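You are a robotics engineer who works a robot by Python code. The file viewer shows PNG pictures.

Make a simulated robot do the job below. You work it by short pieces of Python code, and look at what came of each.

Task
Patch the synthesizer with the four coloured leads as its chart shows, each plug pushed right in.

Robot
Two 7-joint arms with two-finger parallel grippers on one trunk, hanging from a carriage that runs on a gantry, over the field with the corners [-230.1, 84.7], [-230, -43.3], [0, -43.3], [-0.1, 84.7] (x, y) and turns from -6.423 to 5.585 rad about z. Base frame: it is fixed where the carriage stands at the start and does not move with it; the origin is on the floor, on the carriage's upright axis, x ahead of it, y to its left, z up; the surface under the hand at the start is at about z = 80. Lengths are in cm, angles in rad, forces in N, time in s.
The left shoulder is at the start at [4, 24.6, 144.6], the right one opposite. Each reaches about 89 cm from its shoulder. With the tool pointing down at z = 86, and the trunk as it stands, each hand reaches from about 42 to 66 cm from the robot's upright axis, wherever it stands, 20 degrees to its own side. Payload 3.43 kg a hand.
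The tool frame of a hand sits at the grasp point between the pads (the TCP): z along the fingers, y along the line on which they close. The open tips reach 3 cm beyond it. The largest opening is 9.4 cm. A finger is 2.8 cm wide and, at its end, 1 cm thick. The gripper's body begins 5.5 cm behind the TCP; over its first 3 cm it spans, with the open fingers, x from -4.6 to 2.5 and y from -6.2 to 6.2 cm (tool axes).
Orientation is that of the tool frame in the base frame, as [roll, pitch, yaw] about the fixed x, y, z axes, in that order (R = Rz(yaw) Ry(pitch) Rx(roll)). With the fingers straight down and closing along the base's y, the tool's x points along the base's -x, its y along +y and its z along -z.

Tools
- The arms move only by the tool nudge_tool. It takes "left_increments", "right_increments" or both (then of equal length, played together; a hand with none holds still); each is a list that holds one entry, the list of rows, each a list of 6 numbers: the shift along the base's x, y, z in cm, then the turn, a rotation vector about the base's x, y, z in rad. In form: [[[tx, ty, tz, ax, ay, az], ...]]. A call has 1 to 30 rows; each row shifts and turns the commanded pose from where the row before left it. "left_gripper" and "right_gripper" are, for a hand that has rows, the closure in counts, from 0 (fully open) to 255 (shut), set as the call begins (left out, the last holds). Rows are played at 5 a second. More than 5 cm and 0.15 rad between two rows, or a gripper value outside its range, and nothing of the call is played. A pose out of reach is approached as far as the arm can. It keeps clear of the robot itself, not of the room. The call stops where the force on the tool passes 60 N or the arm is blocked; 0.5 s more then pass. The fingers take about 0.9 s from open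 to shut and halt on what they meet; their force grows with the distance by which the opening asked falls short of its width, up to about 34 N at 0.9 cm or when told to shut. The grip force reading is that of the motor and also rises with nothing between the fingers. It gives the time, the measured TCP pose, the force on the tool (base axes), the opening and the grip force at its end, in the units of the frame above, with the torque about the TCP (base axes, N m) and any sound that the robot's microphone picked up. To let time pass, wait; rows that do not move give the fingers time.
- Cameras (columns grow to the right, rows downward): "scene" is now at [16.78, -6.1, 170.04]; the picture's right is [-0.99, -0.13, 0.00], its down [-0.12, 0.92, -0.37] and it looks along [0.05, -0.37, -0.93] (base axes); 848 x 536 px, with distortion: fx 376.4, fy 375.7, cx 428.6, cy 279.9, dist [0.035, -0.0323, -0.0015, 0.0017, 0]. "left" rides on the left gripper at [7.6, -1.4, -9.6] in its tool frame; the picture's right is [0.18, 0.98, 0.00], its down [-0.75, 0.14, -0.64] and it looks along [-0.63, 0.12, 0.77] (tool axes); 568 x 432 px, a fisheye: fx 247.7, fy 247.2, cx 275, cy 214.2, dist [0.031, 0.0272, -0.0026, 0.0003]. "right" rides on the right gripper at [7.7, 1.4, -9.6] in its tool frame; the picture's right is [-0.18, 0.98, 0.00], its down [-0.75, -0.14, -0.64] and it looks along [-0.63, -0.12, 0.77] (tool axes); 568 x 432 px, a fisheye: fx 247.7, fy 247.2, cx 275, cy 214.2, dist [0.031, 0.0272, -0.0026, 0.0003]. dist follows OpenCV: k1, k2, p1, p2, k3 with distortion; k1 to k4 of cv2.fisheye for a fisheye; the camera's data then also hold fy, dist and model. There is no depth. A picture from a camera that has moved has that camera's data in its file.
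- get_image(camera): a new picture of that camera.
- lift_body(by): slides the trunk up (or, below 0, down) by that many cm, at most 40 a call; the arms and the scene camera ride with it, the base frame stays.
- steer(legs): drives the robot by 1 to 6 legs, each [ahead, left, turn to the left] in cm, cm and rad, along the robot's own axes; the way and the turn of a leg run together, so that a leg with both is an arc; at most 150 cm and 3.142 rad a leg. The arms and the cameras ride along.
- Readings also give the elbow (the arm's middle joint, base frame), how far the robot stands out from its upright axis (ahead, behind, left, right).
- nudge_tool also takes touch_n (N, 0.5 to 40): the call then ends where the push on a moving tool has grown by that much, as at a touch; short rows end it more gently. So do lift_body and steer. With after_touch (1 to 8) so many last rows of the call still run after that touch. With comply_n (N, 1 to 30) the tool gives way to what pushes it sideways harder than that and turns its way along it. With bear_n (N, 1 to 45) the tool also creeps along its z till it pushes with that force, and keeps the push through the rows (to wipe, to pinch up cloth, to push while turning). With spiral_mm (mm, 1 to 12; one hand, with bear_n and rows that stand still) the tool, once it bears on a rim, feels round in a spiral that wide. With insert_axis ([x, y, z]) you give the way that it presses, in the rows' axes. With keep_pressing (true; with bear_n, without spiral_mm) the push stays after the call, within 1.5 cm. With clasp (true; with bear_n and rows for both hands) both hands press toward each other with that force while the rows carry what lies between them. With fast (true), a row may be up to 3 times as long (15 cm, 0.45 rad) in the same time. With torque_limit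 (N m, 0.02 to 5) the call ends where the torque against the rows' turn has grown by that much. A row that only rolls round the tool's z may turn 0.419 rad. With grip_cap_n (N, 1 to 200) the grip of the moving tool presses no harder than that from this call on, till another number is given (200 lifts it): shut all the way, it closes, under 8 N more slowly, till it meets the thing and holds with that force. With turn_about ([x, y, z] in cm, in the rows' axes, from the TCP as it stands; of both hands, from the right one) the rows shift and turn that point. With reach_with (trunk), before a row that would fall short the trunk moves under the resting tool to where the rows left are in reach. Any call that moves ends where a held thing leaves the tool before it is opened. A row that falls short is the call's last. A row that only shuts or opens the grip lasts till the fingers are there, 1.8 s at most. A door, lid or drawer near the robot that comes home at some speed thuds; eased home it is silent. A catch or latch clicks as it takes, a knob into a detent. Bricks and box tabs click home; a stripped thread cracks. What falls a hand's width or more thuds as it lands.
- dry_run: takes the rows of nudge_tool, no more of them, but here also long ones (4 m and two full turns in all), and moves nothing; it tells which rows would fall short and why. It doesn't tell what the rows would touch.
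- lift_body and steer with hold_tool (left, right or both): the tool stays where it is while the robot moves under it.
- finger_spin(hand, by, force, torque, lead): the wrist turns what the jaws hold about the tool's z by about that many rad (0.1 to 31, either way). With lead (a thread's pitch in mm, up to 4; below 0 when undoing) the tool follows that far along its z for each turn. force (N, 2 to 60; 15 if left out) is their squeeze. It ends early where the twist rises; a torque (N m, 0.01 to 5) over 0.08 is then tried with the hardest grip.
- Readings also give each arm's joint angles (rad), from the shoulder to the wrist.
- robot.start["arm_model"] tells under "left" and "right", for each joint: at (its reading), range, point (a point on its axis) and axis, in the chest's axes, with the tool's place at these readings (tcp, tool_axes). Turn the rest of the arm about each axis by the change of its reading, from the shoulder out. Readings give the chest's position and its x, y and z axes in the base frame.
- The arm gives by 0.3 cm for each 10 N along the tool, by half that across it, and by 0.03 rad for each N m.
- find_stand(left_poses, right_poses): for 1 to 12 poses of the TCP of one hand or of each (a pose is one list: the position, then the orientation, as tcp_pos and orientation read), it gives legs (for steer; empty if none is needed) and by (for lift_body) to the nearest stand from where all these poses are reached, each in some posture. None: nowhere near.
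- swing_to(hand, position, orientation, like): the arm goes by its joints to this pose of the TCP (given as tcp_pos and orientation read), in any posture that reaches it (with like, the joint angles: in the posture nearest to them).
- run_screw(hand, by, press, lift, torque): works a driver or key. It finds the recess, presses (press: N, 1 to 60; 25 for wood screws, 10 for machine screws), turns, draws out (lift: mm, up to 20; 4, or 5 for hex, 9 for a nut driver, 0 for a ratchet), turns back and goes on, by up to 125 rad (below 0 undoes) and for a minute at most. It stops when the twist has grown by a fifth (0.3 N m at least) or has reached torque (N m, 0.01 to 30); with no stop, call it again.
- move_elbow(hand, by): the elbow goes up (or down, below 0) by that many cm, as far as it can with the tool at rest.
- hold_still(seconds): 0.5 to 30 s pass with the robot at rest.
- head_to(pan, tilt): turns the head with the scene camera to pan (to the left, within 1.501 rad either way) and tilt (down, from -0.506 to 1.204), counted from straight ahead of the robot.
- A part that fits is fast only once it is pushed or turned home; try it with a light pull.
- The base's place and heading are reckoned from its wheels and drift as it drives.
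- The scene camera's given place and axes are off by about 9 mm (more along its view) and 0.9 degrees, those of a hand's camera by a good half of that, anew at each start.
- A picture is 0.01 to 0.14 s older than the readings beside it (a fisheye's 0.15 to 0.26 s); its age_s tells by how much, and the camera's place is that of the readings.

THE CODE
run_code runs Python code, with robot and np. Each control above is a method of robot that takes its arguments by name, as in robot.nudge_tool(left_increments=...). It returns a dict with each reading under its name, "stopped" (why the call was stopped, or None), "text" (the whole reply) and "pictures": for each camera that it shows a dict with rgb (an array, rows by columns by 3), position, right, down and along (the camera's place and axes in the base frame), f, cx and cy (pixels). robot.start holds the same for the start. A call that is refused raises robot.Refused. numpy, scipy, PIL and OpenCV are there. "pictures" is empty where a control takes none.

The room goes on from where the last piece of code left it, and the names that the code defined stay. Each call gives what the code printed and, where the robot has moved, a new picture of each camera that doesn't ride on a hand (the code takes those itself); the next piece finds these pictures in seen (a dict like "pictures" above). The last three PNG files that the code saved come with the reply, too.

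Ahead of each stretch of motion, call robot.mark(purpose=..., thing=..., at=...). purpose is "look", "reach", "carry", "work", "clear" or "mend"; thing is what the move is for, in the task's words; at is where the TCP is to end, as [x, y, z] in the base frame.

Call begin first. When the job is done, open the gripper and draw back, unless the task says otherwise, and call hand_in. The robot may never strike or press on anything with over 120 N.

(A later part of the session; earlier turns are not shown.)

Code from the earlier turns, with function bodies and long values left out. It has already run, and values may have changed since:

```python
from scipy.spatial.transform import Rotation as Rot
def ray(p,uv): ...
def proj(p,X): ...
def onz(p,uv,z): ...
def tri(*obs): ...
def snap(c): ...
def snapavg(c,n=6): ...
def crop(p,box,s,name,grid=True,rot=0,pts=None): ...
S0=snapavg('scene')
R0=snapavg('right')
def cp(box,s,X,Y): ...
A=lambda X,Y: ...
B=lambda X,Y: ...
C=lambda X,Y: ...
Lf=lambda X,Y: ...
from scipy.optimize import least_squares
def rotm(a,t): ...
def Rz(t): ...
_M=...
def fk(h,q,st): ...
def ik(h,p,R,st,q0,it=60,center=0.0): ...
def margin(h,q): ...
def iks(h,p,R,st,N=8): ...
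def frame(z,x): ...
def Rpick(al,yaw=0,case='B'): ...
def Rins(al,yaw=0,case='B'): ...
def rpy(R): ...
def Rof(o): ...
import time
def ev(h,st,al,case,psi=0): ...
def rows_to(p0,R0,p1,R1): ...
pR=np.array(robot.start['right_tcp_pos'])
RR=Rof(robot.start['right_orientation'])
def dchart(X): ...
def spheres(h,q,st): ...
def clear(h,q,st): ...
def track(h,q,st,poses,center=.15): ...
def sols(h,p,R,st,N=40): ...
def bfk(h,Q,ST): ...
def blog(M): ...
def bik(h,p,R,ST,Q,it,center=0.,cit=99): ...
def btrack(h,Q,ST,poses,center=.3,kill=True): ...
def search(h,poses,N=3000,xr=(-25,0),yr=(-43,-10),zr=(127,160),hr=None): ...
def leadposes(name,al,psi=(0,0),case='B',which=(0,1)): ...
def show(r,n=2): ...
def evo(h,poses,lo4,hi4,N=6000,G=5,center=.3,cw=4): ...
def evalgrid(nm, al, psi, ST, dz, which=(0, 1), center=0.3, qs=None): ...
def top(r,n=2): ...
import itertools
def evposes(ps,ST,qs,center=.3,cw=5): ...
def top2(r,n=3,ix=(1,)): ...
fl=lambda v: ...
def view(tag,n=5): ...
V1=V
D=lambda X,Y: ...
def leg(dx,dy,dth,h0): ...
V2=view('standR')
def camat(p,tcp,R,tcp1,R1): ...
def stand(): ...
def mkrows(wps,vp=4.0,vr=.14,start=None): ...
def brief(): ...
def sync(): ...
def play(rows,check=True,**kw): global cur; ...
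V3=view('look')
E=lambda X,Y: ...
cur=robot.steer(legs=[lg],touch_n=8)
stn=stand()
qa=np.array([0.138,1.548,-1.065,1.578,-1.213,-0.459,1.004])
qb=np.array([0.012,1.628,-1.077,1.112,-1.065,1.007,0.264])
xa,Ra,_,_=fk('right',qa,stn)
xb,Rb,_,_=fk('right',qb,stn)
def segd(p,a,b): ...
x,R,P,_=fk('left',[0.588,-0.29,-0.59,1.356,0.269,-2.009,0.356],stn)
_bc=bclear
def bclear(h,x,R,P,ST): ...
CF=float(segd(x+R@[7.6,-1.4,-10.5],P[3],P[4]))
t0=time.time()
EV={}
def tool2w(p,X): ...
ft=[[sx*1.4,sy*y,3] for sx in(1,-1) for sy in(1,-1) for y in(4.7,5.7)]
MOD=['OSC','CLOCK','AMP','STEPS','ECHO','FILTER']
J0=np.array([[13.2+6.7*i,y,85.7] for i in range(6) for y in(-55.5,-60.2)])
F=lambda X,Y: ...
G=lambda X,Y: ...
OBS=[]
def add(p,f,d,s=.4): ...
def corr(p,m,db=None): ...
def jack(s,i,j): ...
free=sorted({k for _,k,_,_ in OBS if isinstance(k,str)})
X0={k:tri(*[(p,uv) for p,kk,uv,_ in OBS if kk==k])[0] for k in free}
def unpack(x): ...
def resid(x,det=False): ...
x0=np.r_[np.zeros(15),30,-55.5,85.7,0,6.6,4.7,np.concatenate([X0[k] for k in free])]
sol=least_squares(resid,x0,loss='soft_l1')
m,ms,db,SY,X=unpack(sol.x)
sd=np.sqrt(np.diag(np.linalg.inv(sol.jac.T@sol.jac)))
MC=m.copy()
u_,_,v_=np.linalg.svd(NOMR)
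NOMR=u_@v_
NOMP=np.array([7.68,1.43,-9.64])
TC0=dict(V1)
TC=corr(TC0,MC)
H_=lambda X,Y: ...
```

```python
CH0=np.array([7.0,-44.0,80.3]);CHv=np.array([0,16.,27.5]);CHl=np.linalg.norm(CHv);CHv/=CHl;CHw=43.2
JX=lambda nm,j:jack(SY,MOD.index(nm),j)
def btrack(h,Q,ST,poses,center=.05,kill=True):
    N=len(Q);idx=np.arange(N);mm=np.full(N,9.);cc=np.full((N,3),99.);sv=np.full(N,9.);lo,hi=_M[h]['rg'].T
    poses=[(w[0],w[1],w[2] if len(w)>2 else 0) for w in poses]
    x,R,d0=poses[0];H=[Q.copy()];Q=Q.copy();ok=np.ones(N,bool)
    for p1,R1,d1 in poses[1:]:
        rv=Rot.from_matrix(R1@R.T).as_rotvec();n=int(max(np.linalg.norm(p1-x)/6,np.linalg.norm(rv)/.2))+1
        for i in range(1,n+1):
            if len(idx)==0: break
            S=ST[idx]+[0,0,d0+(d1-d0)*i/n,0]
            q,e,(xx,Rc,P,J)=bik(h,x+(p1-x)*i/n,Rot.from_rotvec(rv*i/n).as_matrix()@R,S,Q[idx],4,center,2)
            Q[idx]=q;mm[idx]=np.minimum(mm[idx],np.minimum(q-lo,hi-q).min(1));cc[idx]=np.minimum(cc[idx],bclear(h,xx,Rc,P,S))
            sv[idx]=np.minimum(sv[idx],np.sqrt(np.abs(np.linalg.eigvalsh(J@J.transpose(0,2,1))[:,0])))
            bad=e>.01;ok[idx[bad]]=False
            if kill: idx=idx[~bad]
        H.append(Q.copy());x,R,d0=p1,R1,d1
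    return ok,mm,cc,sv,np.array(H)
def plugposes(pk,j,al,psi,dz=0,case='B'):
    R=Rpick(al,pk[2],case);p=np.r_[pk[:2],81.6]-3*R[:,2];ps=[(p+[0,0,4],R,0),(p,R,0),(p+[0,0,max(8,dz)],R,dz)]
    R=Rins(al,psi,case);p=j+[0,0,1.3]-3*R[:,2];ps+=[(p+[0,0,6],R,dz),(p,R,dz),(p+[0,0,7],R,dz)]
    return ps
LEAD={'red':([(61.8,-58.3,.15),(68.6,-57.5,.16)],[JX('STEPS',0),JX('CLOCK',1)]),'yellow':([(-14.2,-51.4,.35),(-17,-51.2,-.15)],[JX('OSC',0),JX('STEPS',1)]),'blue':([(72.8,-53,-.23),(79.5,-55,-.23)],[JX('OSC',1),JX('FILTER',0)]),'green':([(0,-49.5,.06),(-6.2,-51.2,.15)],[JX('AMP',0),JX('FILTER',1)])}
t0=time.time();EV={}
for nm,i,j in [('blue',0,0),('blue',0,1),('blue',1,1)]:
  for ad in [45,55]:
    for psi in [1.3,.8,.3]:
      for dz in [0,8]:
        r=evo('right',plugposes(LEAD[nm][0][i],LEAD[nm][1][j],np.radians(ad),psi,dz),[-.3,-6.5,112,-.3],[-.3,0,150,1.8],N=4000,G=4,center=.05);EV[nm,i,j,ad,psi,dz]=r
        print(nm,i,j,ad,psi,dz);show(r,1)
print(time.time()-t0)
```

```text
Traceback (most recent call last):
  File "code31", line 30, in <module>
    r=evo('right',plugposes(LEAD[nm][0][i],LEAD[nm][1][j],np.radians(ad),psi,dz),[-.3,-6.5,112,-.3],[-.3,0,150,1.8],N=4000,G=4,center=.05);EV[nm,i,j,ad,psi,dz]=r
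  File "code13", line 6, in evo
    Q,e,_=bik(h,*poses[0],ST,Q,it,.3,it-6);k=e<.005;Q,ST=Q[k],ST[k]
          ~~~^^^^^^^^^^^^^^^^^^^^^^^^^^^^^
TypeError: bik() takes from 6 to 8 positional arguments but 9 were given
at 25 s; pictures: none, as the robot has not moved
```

```python
def plugposes(pk,j,al,psi,dz=0,case='B'):
    R=Rpick(al,pk[2],case);p=np.r_[pk[:2],81.6]-3*R[:,2];ps=[(p+[0,0,4],R),(p,R,0),(p+[0,0,max(8,dz)],R,dz)]
    R=Rins(al,psi,case);p=j+[0,0,1.3]-3*R[:,2];ps+=[(p+[0,0,6],R,dz),(p,R,dz),(p+[0,0,7],R,dz)]
    return ps
t0=time.time();EV={}
for nm,i,j in [('blue',0,0),('blue',0,1),('blue',1,1)]:
  for ad in [45,55]:
    for psi in [1.3,.8,.3]:
      for dz in [0,8]:
        r=evo('right',plugposes(LEAD[nm][0][i],LEAD[nm][1][j],np.radians(ad),psi,dz),[-.3,-6.5,112,-.3],[-.3,0,150,1.8],N=4000,G=4,center=.05);EV[nm,i,j,ad,psi,dz]=r
        print(nm,i,j,ad,psi,dz);show(r,1)
print(time.time()-t0)
```

```text
blue 0 0 45 1.3 0
     0.89 [ -0.3  -6.5 119.6   0.7] 0.36 [ 5.  6. 18.] 0.3 [1.5 0.5 2.2 1.  0.3 0.8 2. ] [ 1.7  1.2  1.8  1.9  0.8  0.6 -0.6]
blue 0 0 45 1.3 8
     1.06 [ -0.3  -6.5 112.3   0.9] 0.43 [ 4.  6. 20.] 0.33 [1.8 0.7 2.1 1.3 0.1 0.7 1.7] [ 2.1  1.5  1.4  1.7  0.8  0.6 -0.7]
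blue 0 0 45 0.8 0
     0.64 [ -0.3  -6.5 117.1   0.6] 0.26 [ 3.  6. 17.] 0.25 [1.6 0.4 2.2 1.  0.2 0.9 2. ] [ 2.2  1.3  1.4  1.7  1.   0.9 -0.1]
blue 0 0 45 0.8 8
     0.74 [ -0.3  -6.5 123.9   1. ] 0.29 [ 8.  6. 19.] 0.23 [1.3 0.9 2.3 1.  0.5 0.6 2.2] [1.7 2.2 2.1 1.  0.9 1.  0. ]
blue 0 0 45 0.3 0
     -0.21 [ -0.3  -6.5 113.6   0.5] 0.06 [-1.  6. 16.] 0.19 [1.6 0.3 2.2 0.9 0.3 1.  2. ] [2.8 1.2 0.9 1.6 1.3 1.1 0.5]
blue 0 0 45 0.3 8
     0.37 [ -0.3  -6.5 126.2   0.8] 0.15 [ 5.  6. 17.] 0.17 [1.3 0.7 2.2 0.9 0.5 0.7 2.3] [1.8 2.3 2.4 0.9 1.1 1.2 0.6]
blue 0 0 55 1.3 0
     0.9 [ -0.3  -6.5 118.4   0.7] 0.36 [ 4.  4. 17.] 0.28 [1.4 0.4 2.2 1.  0.2 0.9 2.1] [ 1.8  1.2  1.6  2.   0.9  0.5 -0.7]
blue 0 0 55 1.3 8
     0.92 [ -0.3  -3.4 112.3   0.7] 0.37 [ 4.  4. 18.] 0.33 [1.6 0.5 2.1 1.1 0.1 0.8 1.9] [ 1.9  1.4  1.6  1.8  0.9  0.5 -0.7]
blue 0 0 55 0.8 0
     0.51 [ -0.3  -6.5 116.7   0.6] 0.2 [ 2.  4. 16.] 0.28 [1.5 0.4 2.2 1.  0.2 0.9 2.1] [ 2.2  1.2  1.2  1.8  1.1  0.7 -0.2]
blue 0 0 55 0.8 8
     0.74 [ -0.3  -6.5 121.3   1.1] 0.3 [ 8.  4. 18.] 0.27 [1.2 0.9 2.3 1.  0.4 0.7 2.2] [ 1.6  2.2  2.1  1.2  1.   0.8 -0.1]
blue 0 0 55 0.3 0
     0.33 [ -0.3  -6.5 130.1   1. ] 0.13 [ 4.  4. 16.] 0.14 [0.9 0.9 2.4 0.6 0.5 0.8 2.5] [1.6 2.4 2.3 1.  1.2 0.9 0.5]
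blue 0 0 55 0.3 8
     0.55 [ -0.3  -6.5 126.4   0.8] 0.22 [ 5.  4. 16.] 0.22 [1.2 0.7 2.3 0.8 0.3 0.8 2.3] [1.7 2.2 2.3 1.1 1.  0.8 0.4]
blue 0 1 45 1.3 0
     0.73 [ -0.3  -2.8 112.    1. ] 0.29 [ 4.  6. 22.] 0.18 [-0.7  1.9 -0.9  1.1 -0.9  0.5  0.9] [ 0.1  2.  -2.2  1.2  0.1  1.5 -0.6]
blue 0 1 45 1.3 8
     0.81 [ -0.3  -6.5 112.    1. ] 0.38 [ 4.  6. 23.] 0.2 [-0.7  2.  -0.8  1.2 -0.9  0.5  1. ] [-0.   1.9 -2.   1.3  0.2  1.3 -0.5]
blue 0 1 45 0.8 0
     0.67 [ -0.3  -3.4 112.6   0.9] 0.27 [ 3.  6. 21.] 0.17 [-0.9  2.  -0.6  1.  -1.   0.4  0.9] [ 0.5  2.  -2.3  1.1 -0.2  1.6 -0.4]
blue 0 1 45 0.8 8
     0.64 [ -0.3  -6.5 112.3   0.9] 0.26 [ 3.  6. 23.] 0.2 [-0.9  2.1 -0.5  1.1 -1.   0.5  0.9] [ 0.5  1.9 -2.3  1.2 -0.1  1.5 -0.2]
blue 0 1 45 0.3 0
     0.53 [ -0.3  -2.7 112.    0.9] 0.22 [ 2.  6. 21.] 0.18 [-0.9  2.  -0.6  1.  -1.   0.5  0.9] [ 0.8  2.2 -2.3  1.1 -0.4  1.7 -0.1]
blue 0 1 45 0.3 8
     0.48 [ -0.3  -6.3 112.    0.9] 0.19 [ 2.  6. 22.] 0.21 [-1.   2.1 -0.5  1.1 -1.   0.5  0.9] [ 0.9  2.1 -2.4  1.2 -0.1  1.5  0.1]
blue 0 1 55 1.3 0
     0.77 [ -0.3   0.  114.9   0.6] 0.31 [ 3.  4. 18.] 0.24 [ 1.5  0.5  2.3  0.9 -0.   0.9  1.8] [2.2 0.9 1.9 1.2 1.1 1.2 0.2]
blue 0 1 55 1.3 8
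     0.72 [ -0.3  -3.7 112.    0.8] 0.29 [ 5.  4. 19.] 0.21 [ 1.7  0.7  2.2  1.2 -0.1  0.8  1.7] [2.3 1.2 1.6 1.3 1.  1.  0.1]
blue 0 1 55 0.8 0
     0.43 [ -0.3  -3.7 112.    1. ] 0.17 [ 3.  4. 22.] 0.14 [-1.   1.9 -0.6  1.  -1.1  0.4  0.9] [ 0.5  2.2 -2.4  1.3 -0.2  1.4 -0.4]
blue 0 1 55 0.8 8
     0.5 [ -0.3   0.  112.    0.5] 0.21 [ 2.  4. 16.] 0.17 [1.5 0.4 2.1 0.8 0.2 1.  1.9] [2.3 1.2 2.1 1.  1.2 1.3 0.9]
blue 0 1 55 0.3 0
     0.3 [ -0.3  -2.4 112.    1. ] 0.12 [ 3.  4. 22.] 0.13 [-1.   1.9 -0.5  1.  -1.1  0.4  0.9] [ 0.8  2.3 -2.4  1.2 -0.3  1.5 -0.1]
blue 0 1 55 0.3 8
     0.37 [ -0.3  -6.5 116.2   0.6] 0.17 [ 1.  4. 16.] 0.25 [1.5 0.3 2.2 0.9 0.1 1.  2. ] [2.4 1.2 1.9 1.3 1.1 0.9 1.1]
blue 1 1 45 1.3 0
     0.33 [ -0.3  -6.5 115.3   0.9] 0.13 [ 2.  6. 18.] 0.12 [1.6 1.  2.3 0.7 0.  0.9 1.7] [2.7 1.3 1.2 1.2 1.2 1.3 0.3]
blue 1 1 45 1.3 8
     0.37 [ -0.3  -6.5 112.    0.9] 0.24 [ 1.  6. 19.] 0.1 [ 1.7  1.   2.3  0.8 -0.   0.9  1.6] [2.5 1.4 1.4 1.1 1.1 1.2 0.3]
blue 1 1 45 0.8 0
blue 1 1 45 0.8 8
blue 1 1 45 0.3 0
blue 1 1 45 0.3 8
blue 1 1 55 1.3 0
     0.53 [ -0.3  -6.5 112.    0.9] 0.21 [ 2.  4. 18.] 0.2 [ 1.5  0.9  2.3  0.8 -0.   1.   1.7] [2.6 1.1 1.1 1.4 1.2 1.1 0.1]
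blue 1 1 55 1.3 8
     0.34 [ -0.3  -6.5 112.    0.9] 0.14 [ 1.  4. 17.] 0.2 [1.5 0.9 2.2 0.8 0.1 1.  1.8] [2.2 1.2 1.6 1.3 1.1 0.9 0.2]
blue 1 1 55 0.8 0
     -0.62 [ -0.3  -6.5 113.1   0.7] 0.0 [-2.  4. 14.] 0.14 [1.4 0.7 2.2 0.6 0.3 1.1 2. ] [2.7 1.1 1.3 1.3 1.3 1.2 0.8]
blue 1 1 55 0.8 8
     -0.11 [ -0.3  -6.5 112.    0.8] 0.05 [-0.  4. 17.] 0.14 [ 1.5  0.8  2.3  0.7 -0.   1.1  1.8] [2.8 1.3 1.3 1.2 1.2 1.1 0.7]
blue 1 1 55 0.3 0
blue 1 1 55 0.3 8
34.73020815849304
at 25 s; pictures: none, as the robot has not moved
```

```python
def bclear(h,x,R,P,ST):
    c=_bc(h,x,R,P,ST)
    d=segd(x+R@np.array([8.4,2.,-10.8]),P[:,3],P[:,4])-CF
    c[:,2]=np.minimum(c[:,2],d*2);c[:,0]=np.minimum(c[:,0],np.minimum(dchart(P[:,1])-9.5,dchart(P[:,0]-[0,0,5])-11));return c
qn=np.array(cur['right_joint angles']);stn=stand()
def evseq(ps,ST,qs,cw=4,center=.05):
    Q=np.tile(qs,(len(ST),1)).astype(float)
    x,R,_,_=bfk('right',Q,ST);rv=blog(ps[0][1]@R.transpose(0,2,1));okk=np.ones(len(ST),bool)
    for s in np.linspace(0,1,13)[1:]:
        Q,e,_=bik('right',x+(ps[0][0]-x)*s,Rot.from_rotvec(rv*s).as_matrix()@R,ST,Q,4,center,2);okk&=e<.01
    ok,mm,cc,sv,H=btrack('right',Q,ST,ps,center);ok&=okk
    sc=np.where(ok,np.minimum(np.minimum(mm/.4,cc.min(1)/cw),sv/.25),-9)
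    return dict(sc=sc,ST=ST,mm=mm,cc=cc,sv=sv,H=H)
G3=np.array(list(itertools.product([-.4],[-6.5,-3.5,0],range(124,146,2),np.arange(.2,1.3,.1))),float)
for ad in [45,50,55]:
  for psi in [.5,.8,1.1]:
    for dz in [0,6]:
        ps=sum([plugposes(LEAD['red'][0][i],LEAD['red'][1][i],np.radians(ad),psi,dz) for i in(0,1)],[])
        print(ad,psi,dz);top2(evseq(ps,G3,qn),1,(1,4,10))
bl=[A(*u) for u in [(530,335),(470,420),(420,510),(385,590),(330,670),(270,730),(190,765),(130,762),(98,715),(92,650),(130,590),(200,510),(290,420),(395,285)]]
W=np.array([onz(S0,u,80.6) for u in bl]);print('blue cable length',np.linalg.norm(np.diff(W,axis=0),axis=1).sum())
bl=[A(*u) for u in [(826,260),(817,340),(816,440),(826,510),(812,590),(802,683),(750,728),(690,747),(620,735),(585,690),(582,600),(610,500),(650,400),(673,260)]]
W=np.array([onz(S0,u,80.6) for u in bl]);print('red cable length',np.linalg.norm(np.diff(W,axis=0),axis=1).sum())
```

```text
45 0.5 0
     0.37 [ -0.4  -6.5 140.    0.5] 0.29 [ 7.  6. 13.] 0.09 [ 0.5  1.  -1.1  0.8 -0.9 -0.9  0. ] [ 0.   1.5 -1.5  1.2 -0.1  1.1 -0.1] [-0.2  1.4 -1.9  1.1  0.9  1.   0.5]
45 0.5 6
     0.54 [ -0.4  -6.5 134.    0.5] 0.24 [ 7.  6. 11.] 0.14 [ 0.4  1.1 -0.9  1.1 -1.1 -0.9  0.1] [-0.   1.5 -1.5  1.2 -0.1  1.1 -0.1] [-0.4  1.4 -1.7  1.1  0.7  1.   0.3]
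45 0.8 0
     0.54 [ -0.4  -6.5 136.    0.6] 0.22 [ 7.  6. 13.] 0.15 [ 0.3  1.2 -0.9  1.1 -1.  -0.8  0.2] [-0.2  1.6 -1.4  1.3 -0.3  1.1 -0.4] [-0.2  1.6 -1.8  1.3  0.4  1.  -0.2]
45 0.8 6
     0.62 [ -0.4  -6.5 140.    0.7] 0.37 [ 7.  6. 16.] 0.16 [ 0.2  1.2 -1.   1.  -0.9 -0.7  0.3] [-0.3  1.3 -1.5  0.9  0.2  1.2 -0.1] [-0.6  1.2 -1.4  0.8  0.5  1.1  0. ]
45 1.1 0
     0.77 [ -0.4  -6.5 136.    0.8] 0.4 [ 7.  6. 18.] 0.19 [ 0.   1.4 -1.1  1.2 -0.9 -0.5  0.5] [-0.3  1.6 -1.7  1.3  0.1  1.  -0.4] [-0.4  1.5 -2.   1.3  0.6  0.8 -0.3]
45 1.1 6
     0.78 [ -0.4  -6.5 130.    0.8] 0.38 [ 7.  6. 18.] 0.2 [-0.   1.6 -1.   1.4 -1.  -0.5  0.6] [-0.3  1.6 -1.6  1.3  0.1  1.  -0.4] [-0.5  1.5 -1.8  1.3  0.6  0.9 -0.3]
50 0.5 0
     0.52 [ -0.4  -6.5 138.    0.6] 0.22 [ 6.  5. 12.] 0.13 [ 0.3  1.1 -1.   1.  -1.  -0.9  0.2] [ 0.2  1.6 -2.   1.3  0.5  1.   0.3] [-0.3  1.4 -2.1  1.1  1.1  0.8  0.5]
50 0.5 6
     0.76 [ -0.4  -6.5 136.    0.5] 0.3 [ 6.  5. 10.] 0.19 [ 0.5  1.1 -1.   1.  -1.  -1.   0.1] [-0.1  1.5 -1.4  1.2 -0.1  1.  -0. ] [-0.5  1.5 -1.5  1.2  0.5  0.9  0.2]
50 0.8 0
     0.68 [ -0.4  -6.5 138.    0.7] 0.29 [ 6.  5. 14.] 0.17 [ 0.2  1.2 -1.   1.  -1.  -0.8  0.3] [-0.1  1.6 -1.8  1.3  0.3  1.  -0. ] [-0.4  1.4 -2.   1.2  0.9  0.8  0.1]
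50 0.8 6
     0.79 [ -0.4  -6.5 138.    0.7] 0.39 [ 6.  5. 14.] 0.2 [ 0.2  1.2 -1.   1.  -1.  -0.8  0.3] [-0.3  1.4 -1.6  1.1  0.3  1.  -0. ] [-0.7  1.3 -1.5  1.1  0.6  0.9  0. ]
50 1.1 0
     0.86 [ -0.4  -6.5 136.    0.8] 0.34 [ 6.  5. 16.] 0.23 [ 0.   1.3 -1.   1.1 -1.  -0.6  0.5] [-0.3  1.7 -1.7  1.4  0.2  0.9 -0.3] [-0.4  1.5 -1.9  1.4  0.6  0.7 -0.3]
50 1.1 6
     0.94 [ -0.4  -6.5 134.    0.8] 0.38 [ 6.  5. 16.] 0.24 [ 0.   1.4 -1.   1.2 -1.  -0.6  0.6] [-0.4  1.6 -1.6  1.3  0.1  0.9 -0.3] [-0.7  1.4 -1.6  1.3  0.5  0.8 -0.3]
55 0.5 0
     0.55 [ -0.4   0.  134.    0.4] 0.22 [3. 4. 9.] 0.14 [ 0.6  1.  -1.1  0.9 -0.9 -1.1 -0.1] [ 0.1  1.7 -1.4  1.3 -0.5  1.  -0.4] [ 0.   1.7 -1.9  1.3  0.2  1.  -0.1]
55 0.5 6
     0.81 [ -0.4  -6.5 136.    0.6] 0.32 [ 5.  4. 10.] 0.22 [ 0.4  1.1 -1.   1.  -1.1 -1.   0.2] [-0.1  1.6 -1.7  1.3  0.4  0.9  0.3] [-0.6  1.4 -1.6  1.2  0.8  0.8  0.3]
55 0.8 0
     0.65 [ -0.4   0.  134.    0.5] 0.26 [ 4.  4. 10.] 0.18 [ 0.4  1.1 -1.   0.9 -0.9 -1.  -0. ] [-0.1  1.7 -1.3  1.3 -0.5  1.  -0.6] [-0.2  1.7 -1.8  1.4  0.3  0.9 -0.3]
55 0.8 6
     0.84 [ -0.4  -3.5 134.    0.6] 0.35 [ 5.  4. 10.] 0.21 [ 0.3  1.2 -0.9  1.  -1.  -1.   0.2] [-0.2  1.6 -1.5  1.3 -0.   0.9 -0.3] [-0.6  1.5 -1.5  1.3  0.5  0.8 -0.1]
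55 1.1 0
     0.84 [ -0.4  -3.5 134.    0.8] 0.35 [ 5.  4. 16.] 0.21 [ 0.   1.4 -1.   1.1 -1.  -0.7  0.5] [-0.2  1.7 -1.8  1.4  0.3  0.9 -0.3] [-0.5  1.5 -2.   1.4  0.8  0.6 -0.2]
55 1.1 6
     0.91 [ -0.4  -3.5 134.    0.7] 0.37 [ 5.  4. 13.] 0.23 [ 0.1  1.3 -0.9  1.1 -1.  -0.8  0.4] [-0.4  1.6 -1.4  1.3 -0.1  0.9 -0.5] [-0.7  1.5 -1.5  1.3  0.4  0.7 -0.4]
blue cable length 52.568600929934476
red cable length 53.39692539311844
at 25 s; pictures: none, as the robot has not moved
```

```python
def sweep(q,st1,st2,h='right'):
    S=st1+(np.array(st2)-st1)*np.linspace(0,1,9)[:,None];x,R,P,_=bfk(h,np.tile(q,(9,1)),S)
    tips=np.concatenate([x+R@np.array(v) for v in([0,5.7,3],[0,-5.7,3])])
    return bclear(h,x,R,P,S).min(0).round(1),dchart(tips).min().round(1),tips[:,2].min().round(1),x[-1].round(1)
st2=[-.6,-6,144.6,.7]
c=sweep(qn,stn,st2);print(c,sweep(np.array(cur['left_joint angles']),stn,st2,'left'))
assert c[0][0]>5 and c[1]>5
b=cur['robot x, y, heading'];lg=leg(-.6-b[0],-6-b[1],.7-b[2],b[2])
cur=robot.steer(legs=[lg]);sync();brief()
V4=view('standR');crop(V4,(0,0,568,432),3,'a.png',pts=proj(corr(V4,MC),[jack(SY,i,j) for i in range(6) for j in(0,1)]))
```

```text
(array([17.3, 26.2, 25.5]), np.float64(12.8), np.float64(97.1), array([ 49.9, -49.5, 102.5])) (array([25.6, 30.4,  9.5]), np.float64(24.0), np.float64(109.4), array([ 42.8,  22.4, 112.4]))
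t 26.8 tcp [50.27, -48.87, 102.54] rpy [2.554, 0.311, -1.813] F [-0.2, -1.3, -0.6] T [0.04, 0.02, -0.01] open 9.38 grip 0.0 
 q [0.01, 1.628, -1.075, 1.112, -1.068, 1.004, 0.264] elb [41.86, -46.9, 143.82] chest [-0.28, -5.77, 144.69] base [0.0, -5.58, 0.71] stop None
at 27 s; pictures: scene, a.png
```

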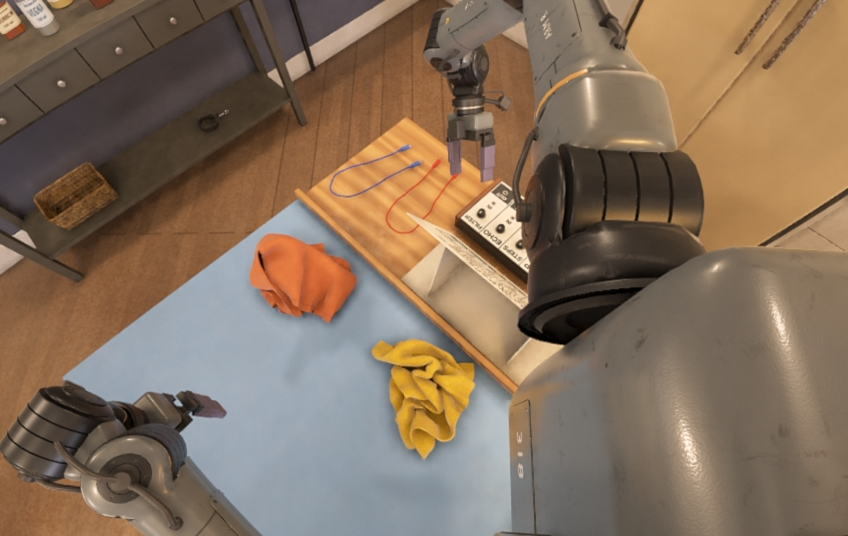

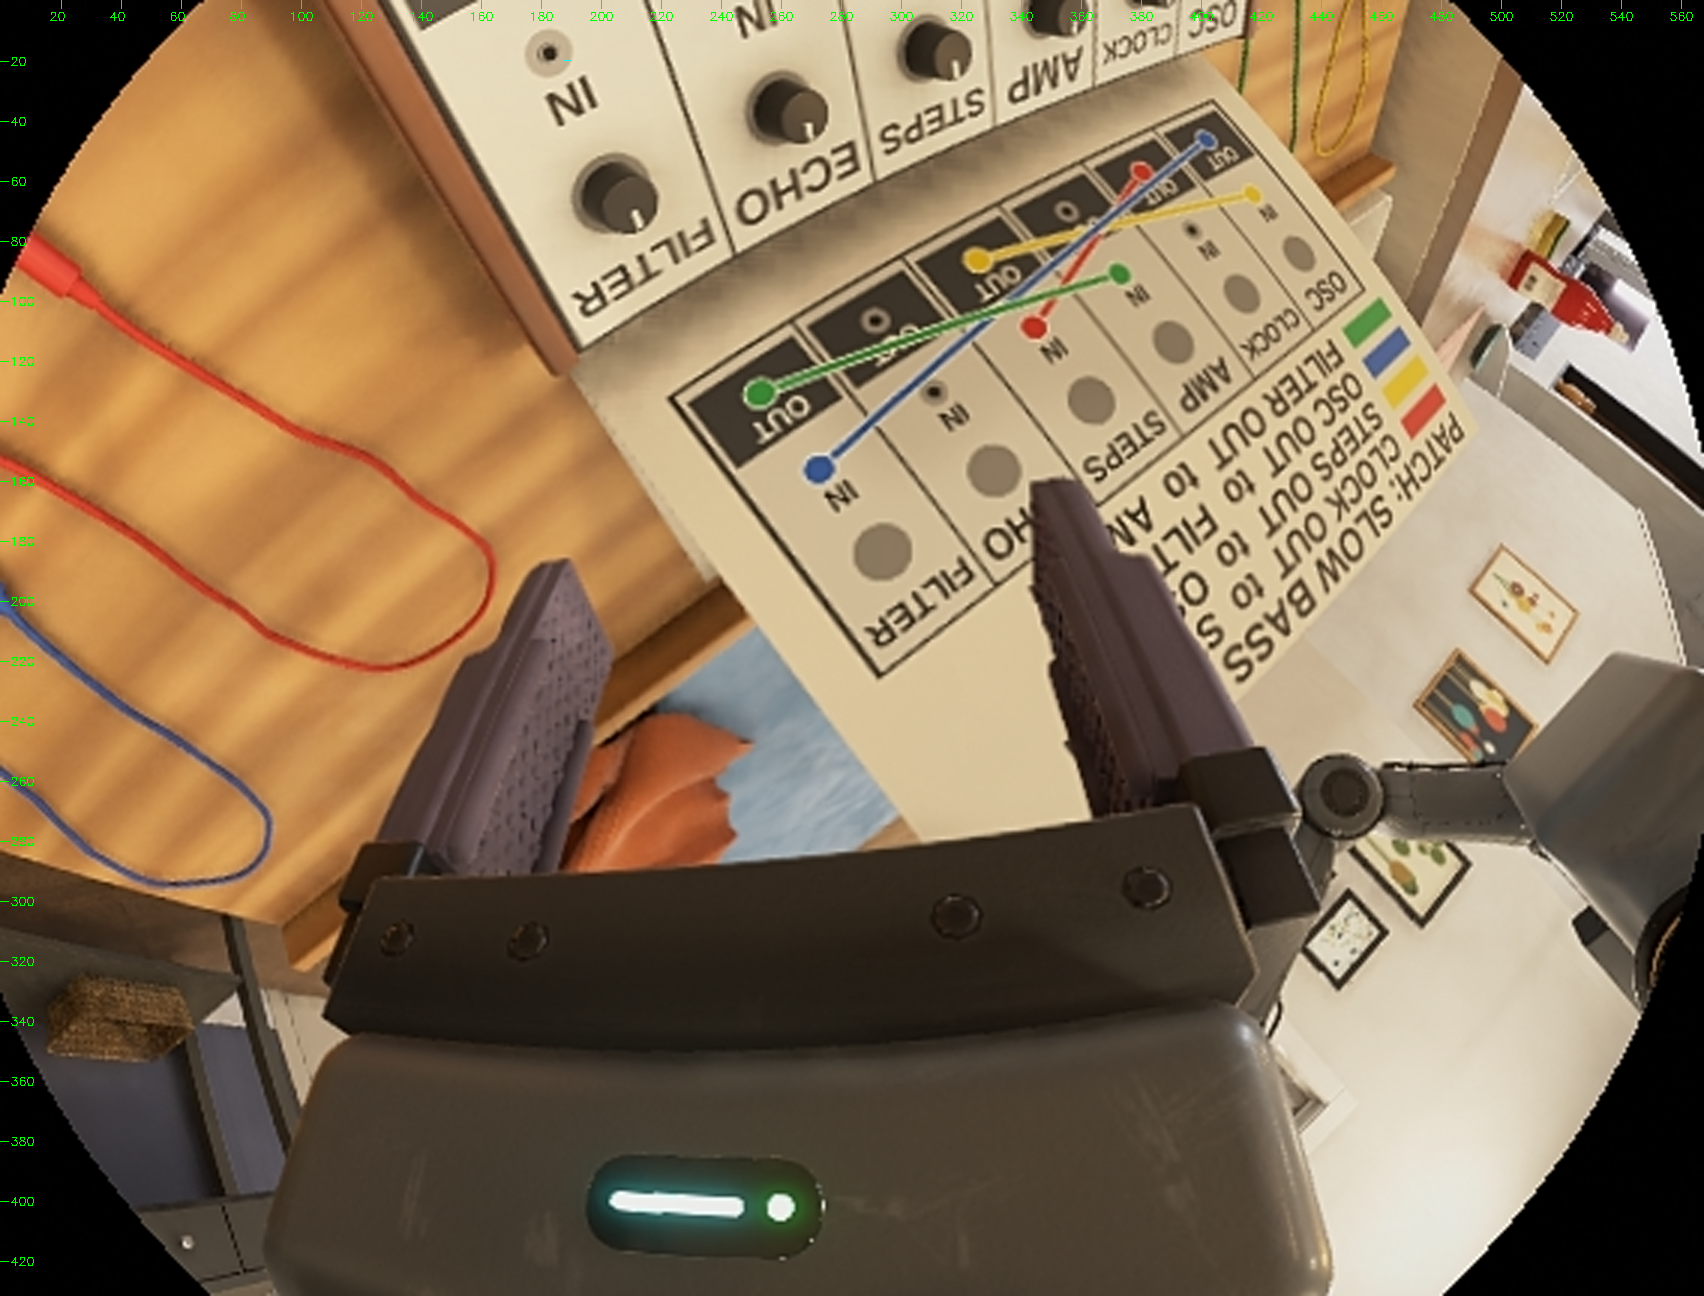

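```python
K3=lambda X,Y:cp((0,0),3,X,Y)
add(V4,K3,{('J',5,0):(549,53),'cBR':(581,350),'dGo':(760,394),'dBi':(819,470),'dYo':(978,259),'dRi':(1034,327),'dGi':(1120,274),'dRo':(1143,172),'dBo':(1207,140),'dYi':(1252,195),'m34b':(873,182),'m23b':(996,128),'m12b':(1096,89)},.7)
def sim(wps,dz=0):
    st=stand()+[0,0,dz,0];q=np.array(cur['right_joint angles']);x,R,_,_=fk('right',q,st)
    ok,mm,cc,sv,H=btrack('right',q[None],st[None],[(x,R)]+[(np.array(w[0],float),w[1]) for w in wps],.03,kill=False)
    print('sim ok',ok[0],'margin',mm.round(2),'clear chart/table/self',cc.round(1),'sv',sv.round(2),'q',H[-1,0].round(2));return ok[0],cc[0]
al=np.radians(50)
def grasp_pose(face,yaw,al,ztab,back=2.05,gap=.1):
    # face: centre of the plug body's front face; the lower finger corner goes `back` cm behind it
    R=Rpick(al,yaw);u=Rz(yaw)@[0,-1,0];c=np.array(face,float)-back*u;c[2]=ztab+gap
    return c-R@[-1.4,0,3],R
pg,Rg=grasp_pose([62,-59.6,81],.15,al,80.3)
wp=[(pg+[0,0,5],Rg)]
ok,cc=sim(wp,-7);assert ok and cc[0]>4
robot.mark(purpose='reach',thing='red lead, first plug',at=fl(pg))
cur=robot.lift_body(by=-7);sync();brief()
V5=view('lowered')
play(mkrows(wp),right_gripper=146)
V6=view('pre_r1');crop(V6,(0,0,568,432),3,'a.png',pts=proj(corr(V6,MC),[jack(SY,i,j) for i in range(6) for j in(0,1)]))
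crop(V5,(0,0,568,432),3,'b.png')
crop(V6,(200,140,340,280),9,'c.png')
```

```text
sim ok True margin [0.36] clear chart/table/self [[ 7.3 10.1 17. ]] sv [0.12] q [ 0.13  1.36 -0.95  1.19 -1.08 -0.74  0.45]
t 28.2 tcp [50.5, -49.03, 95.68] rpy [2.557, 0.31, -1.812] F [-0.6, 0.0, 0.0] T [-0.02, 0.0, -0.01] open 9.38 grip 0.1 
 q [-0.017, 1.632, -1.051, 1.115, -1.059, 1.007, 0.269] elb [41.85, -46.72, 136.82] chest [-0.33, -5.84, 137.59] base [0.01, -5.58, 0.71] stop None
t 30.9 tcp [61.24, -56.09, 88.23] rpy [3.135, -0.872, -1.413] F [-0.2, 0.5, -0.2] T [0.0, 0.01, -0.02] open 4.06 grip 0.1 
 q [0.12, 1.36, -0.929, 1.19, -1.086, -0.747, 0.443] elb [41.83, -44.71, 128.37] chest [-0.34, -5.84, 137.59] base [0.01, -5.58, 0.71] stop None
  >> right joints allow a turn about the tool's z of: [2.618, -3.491]
at 31 s; pictures: scene, a.png, b.png, c.png
```

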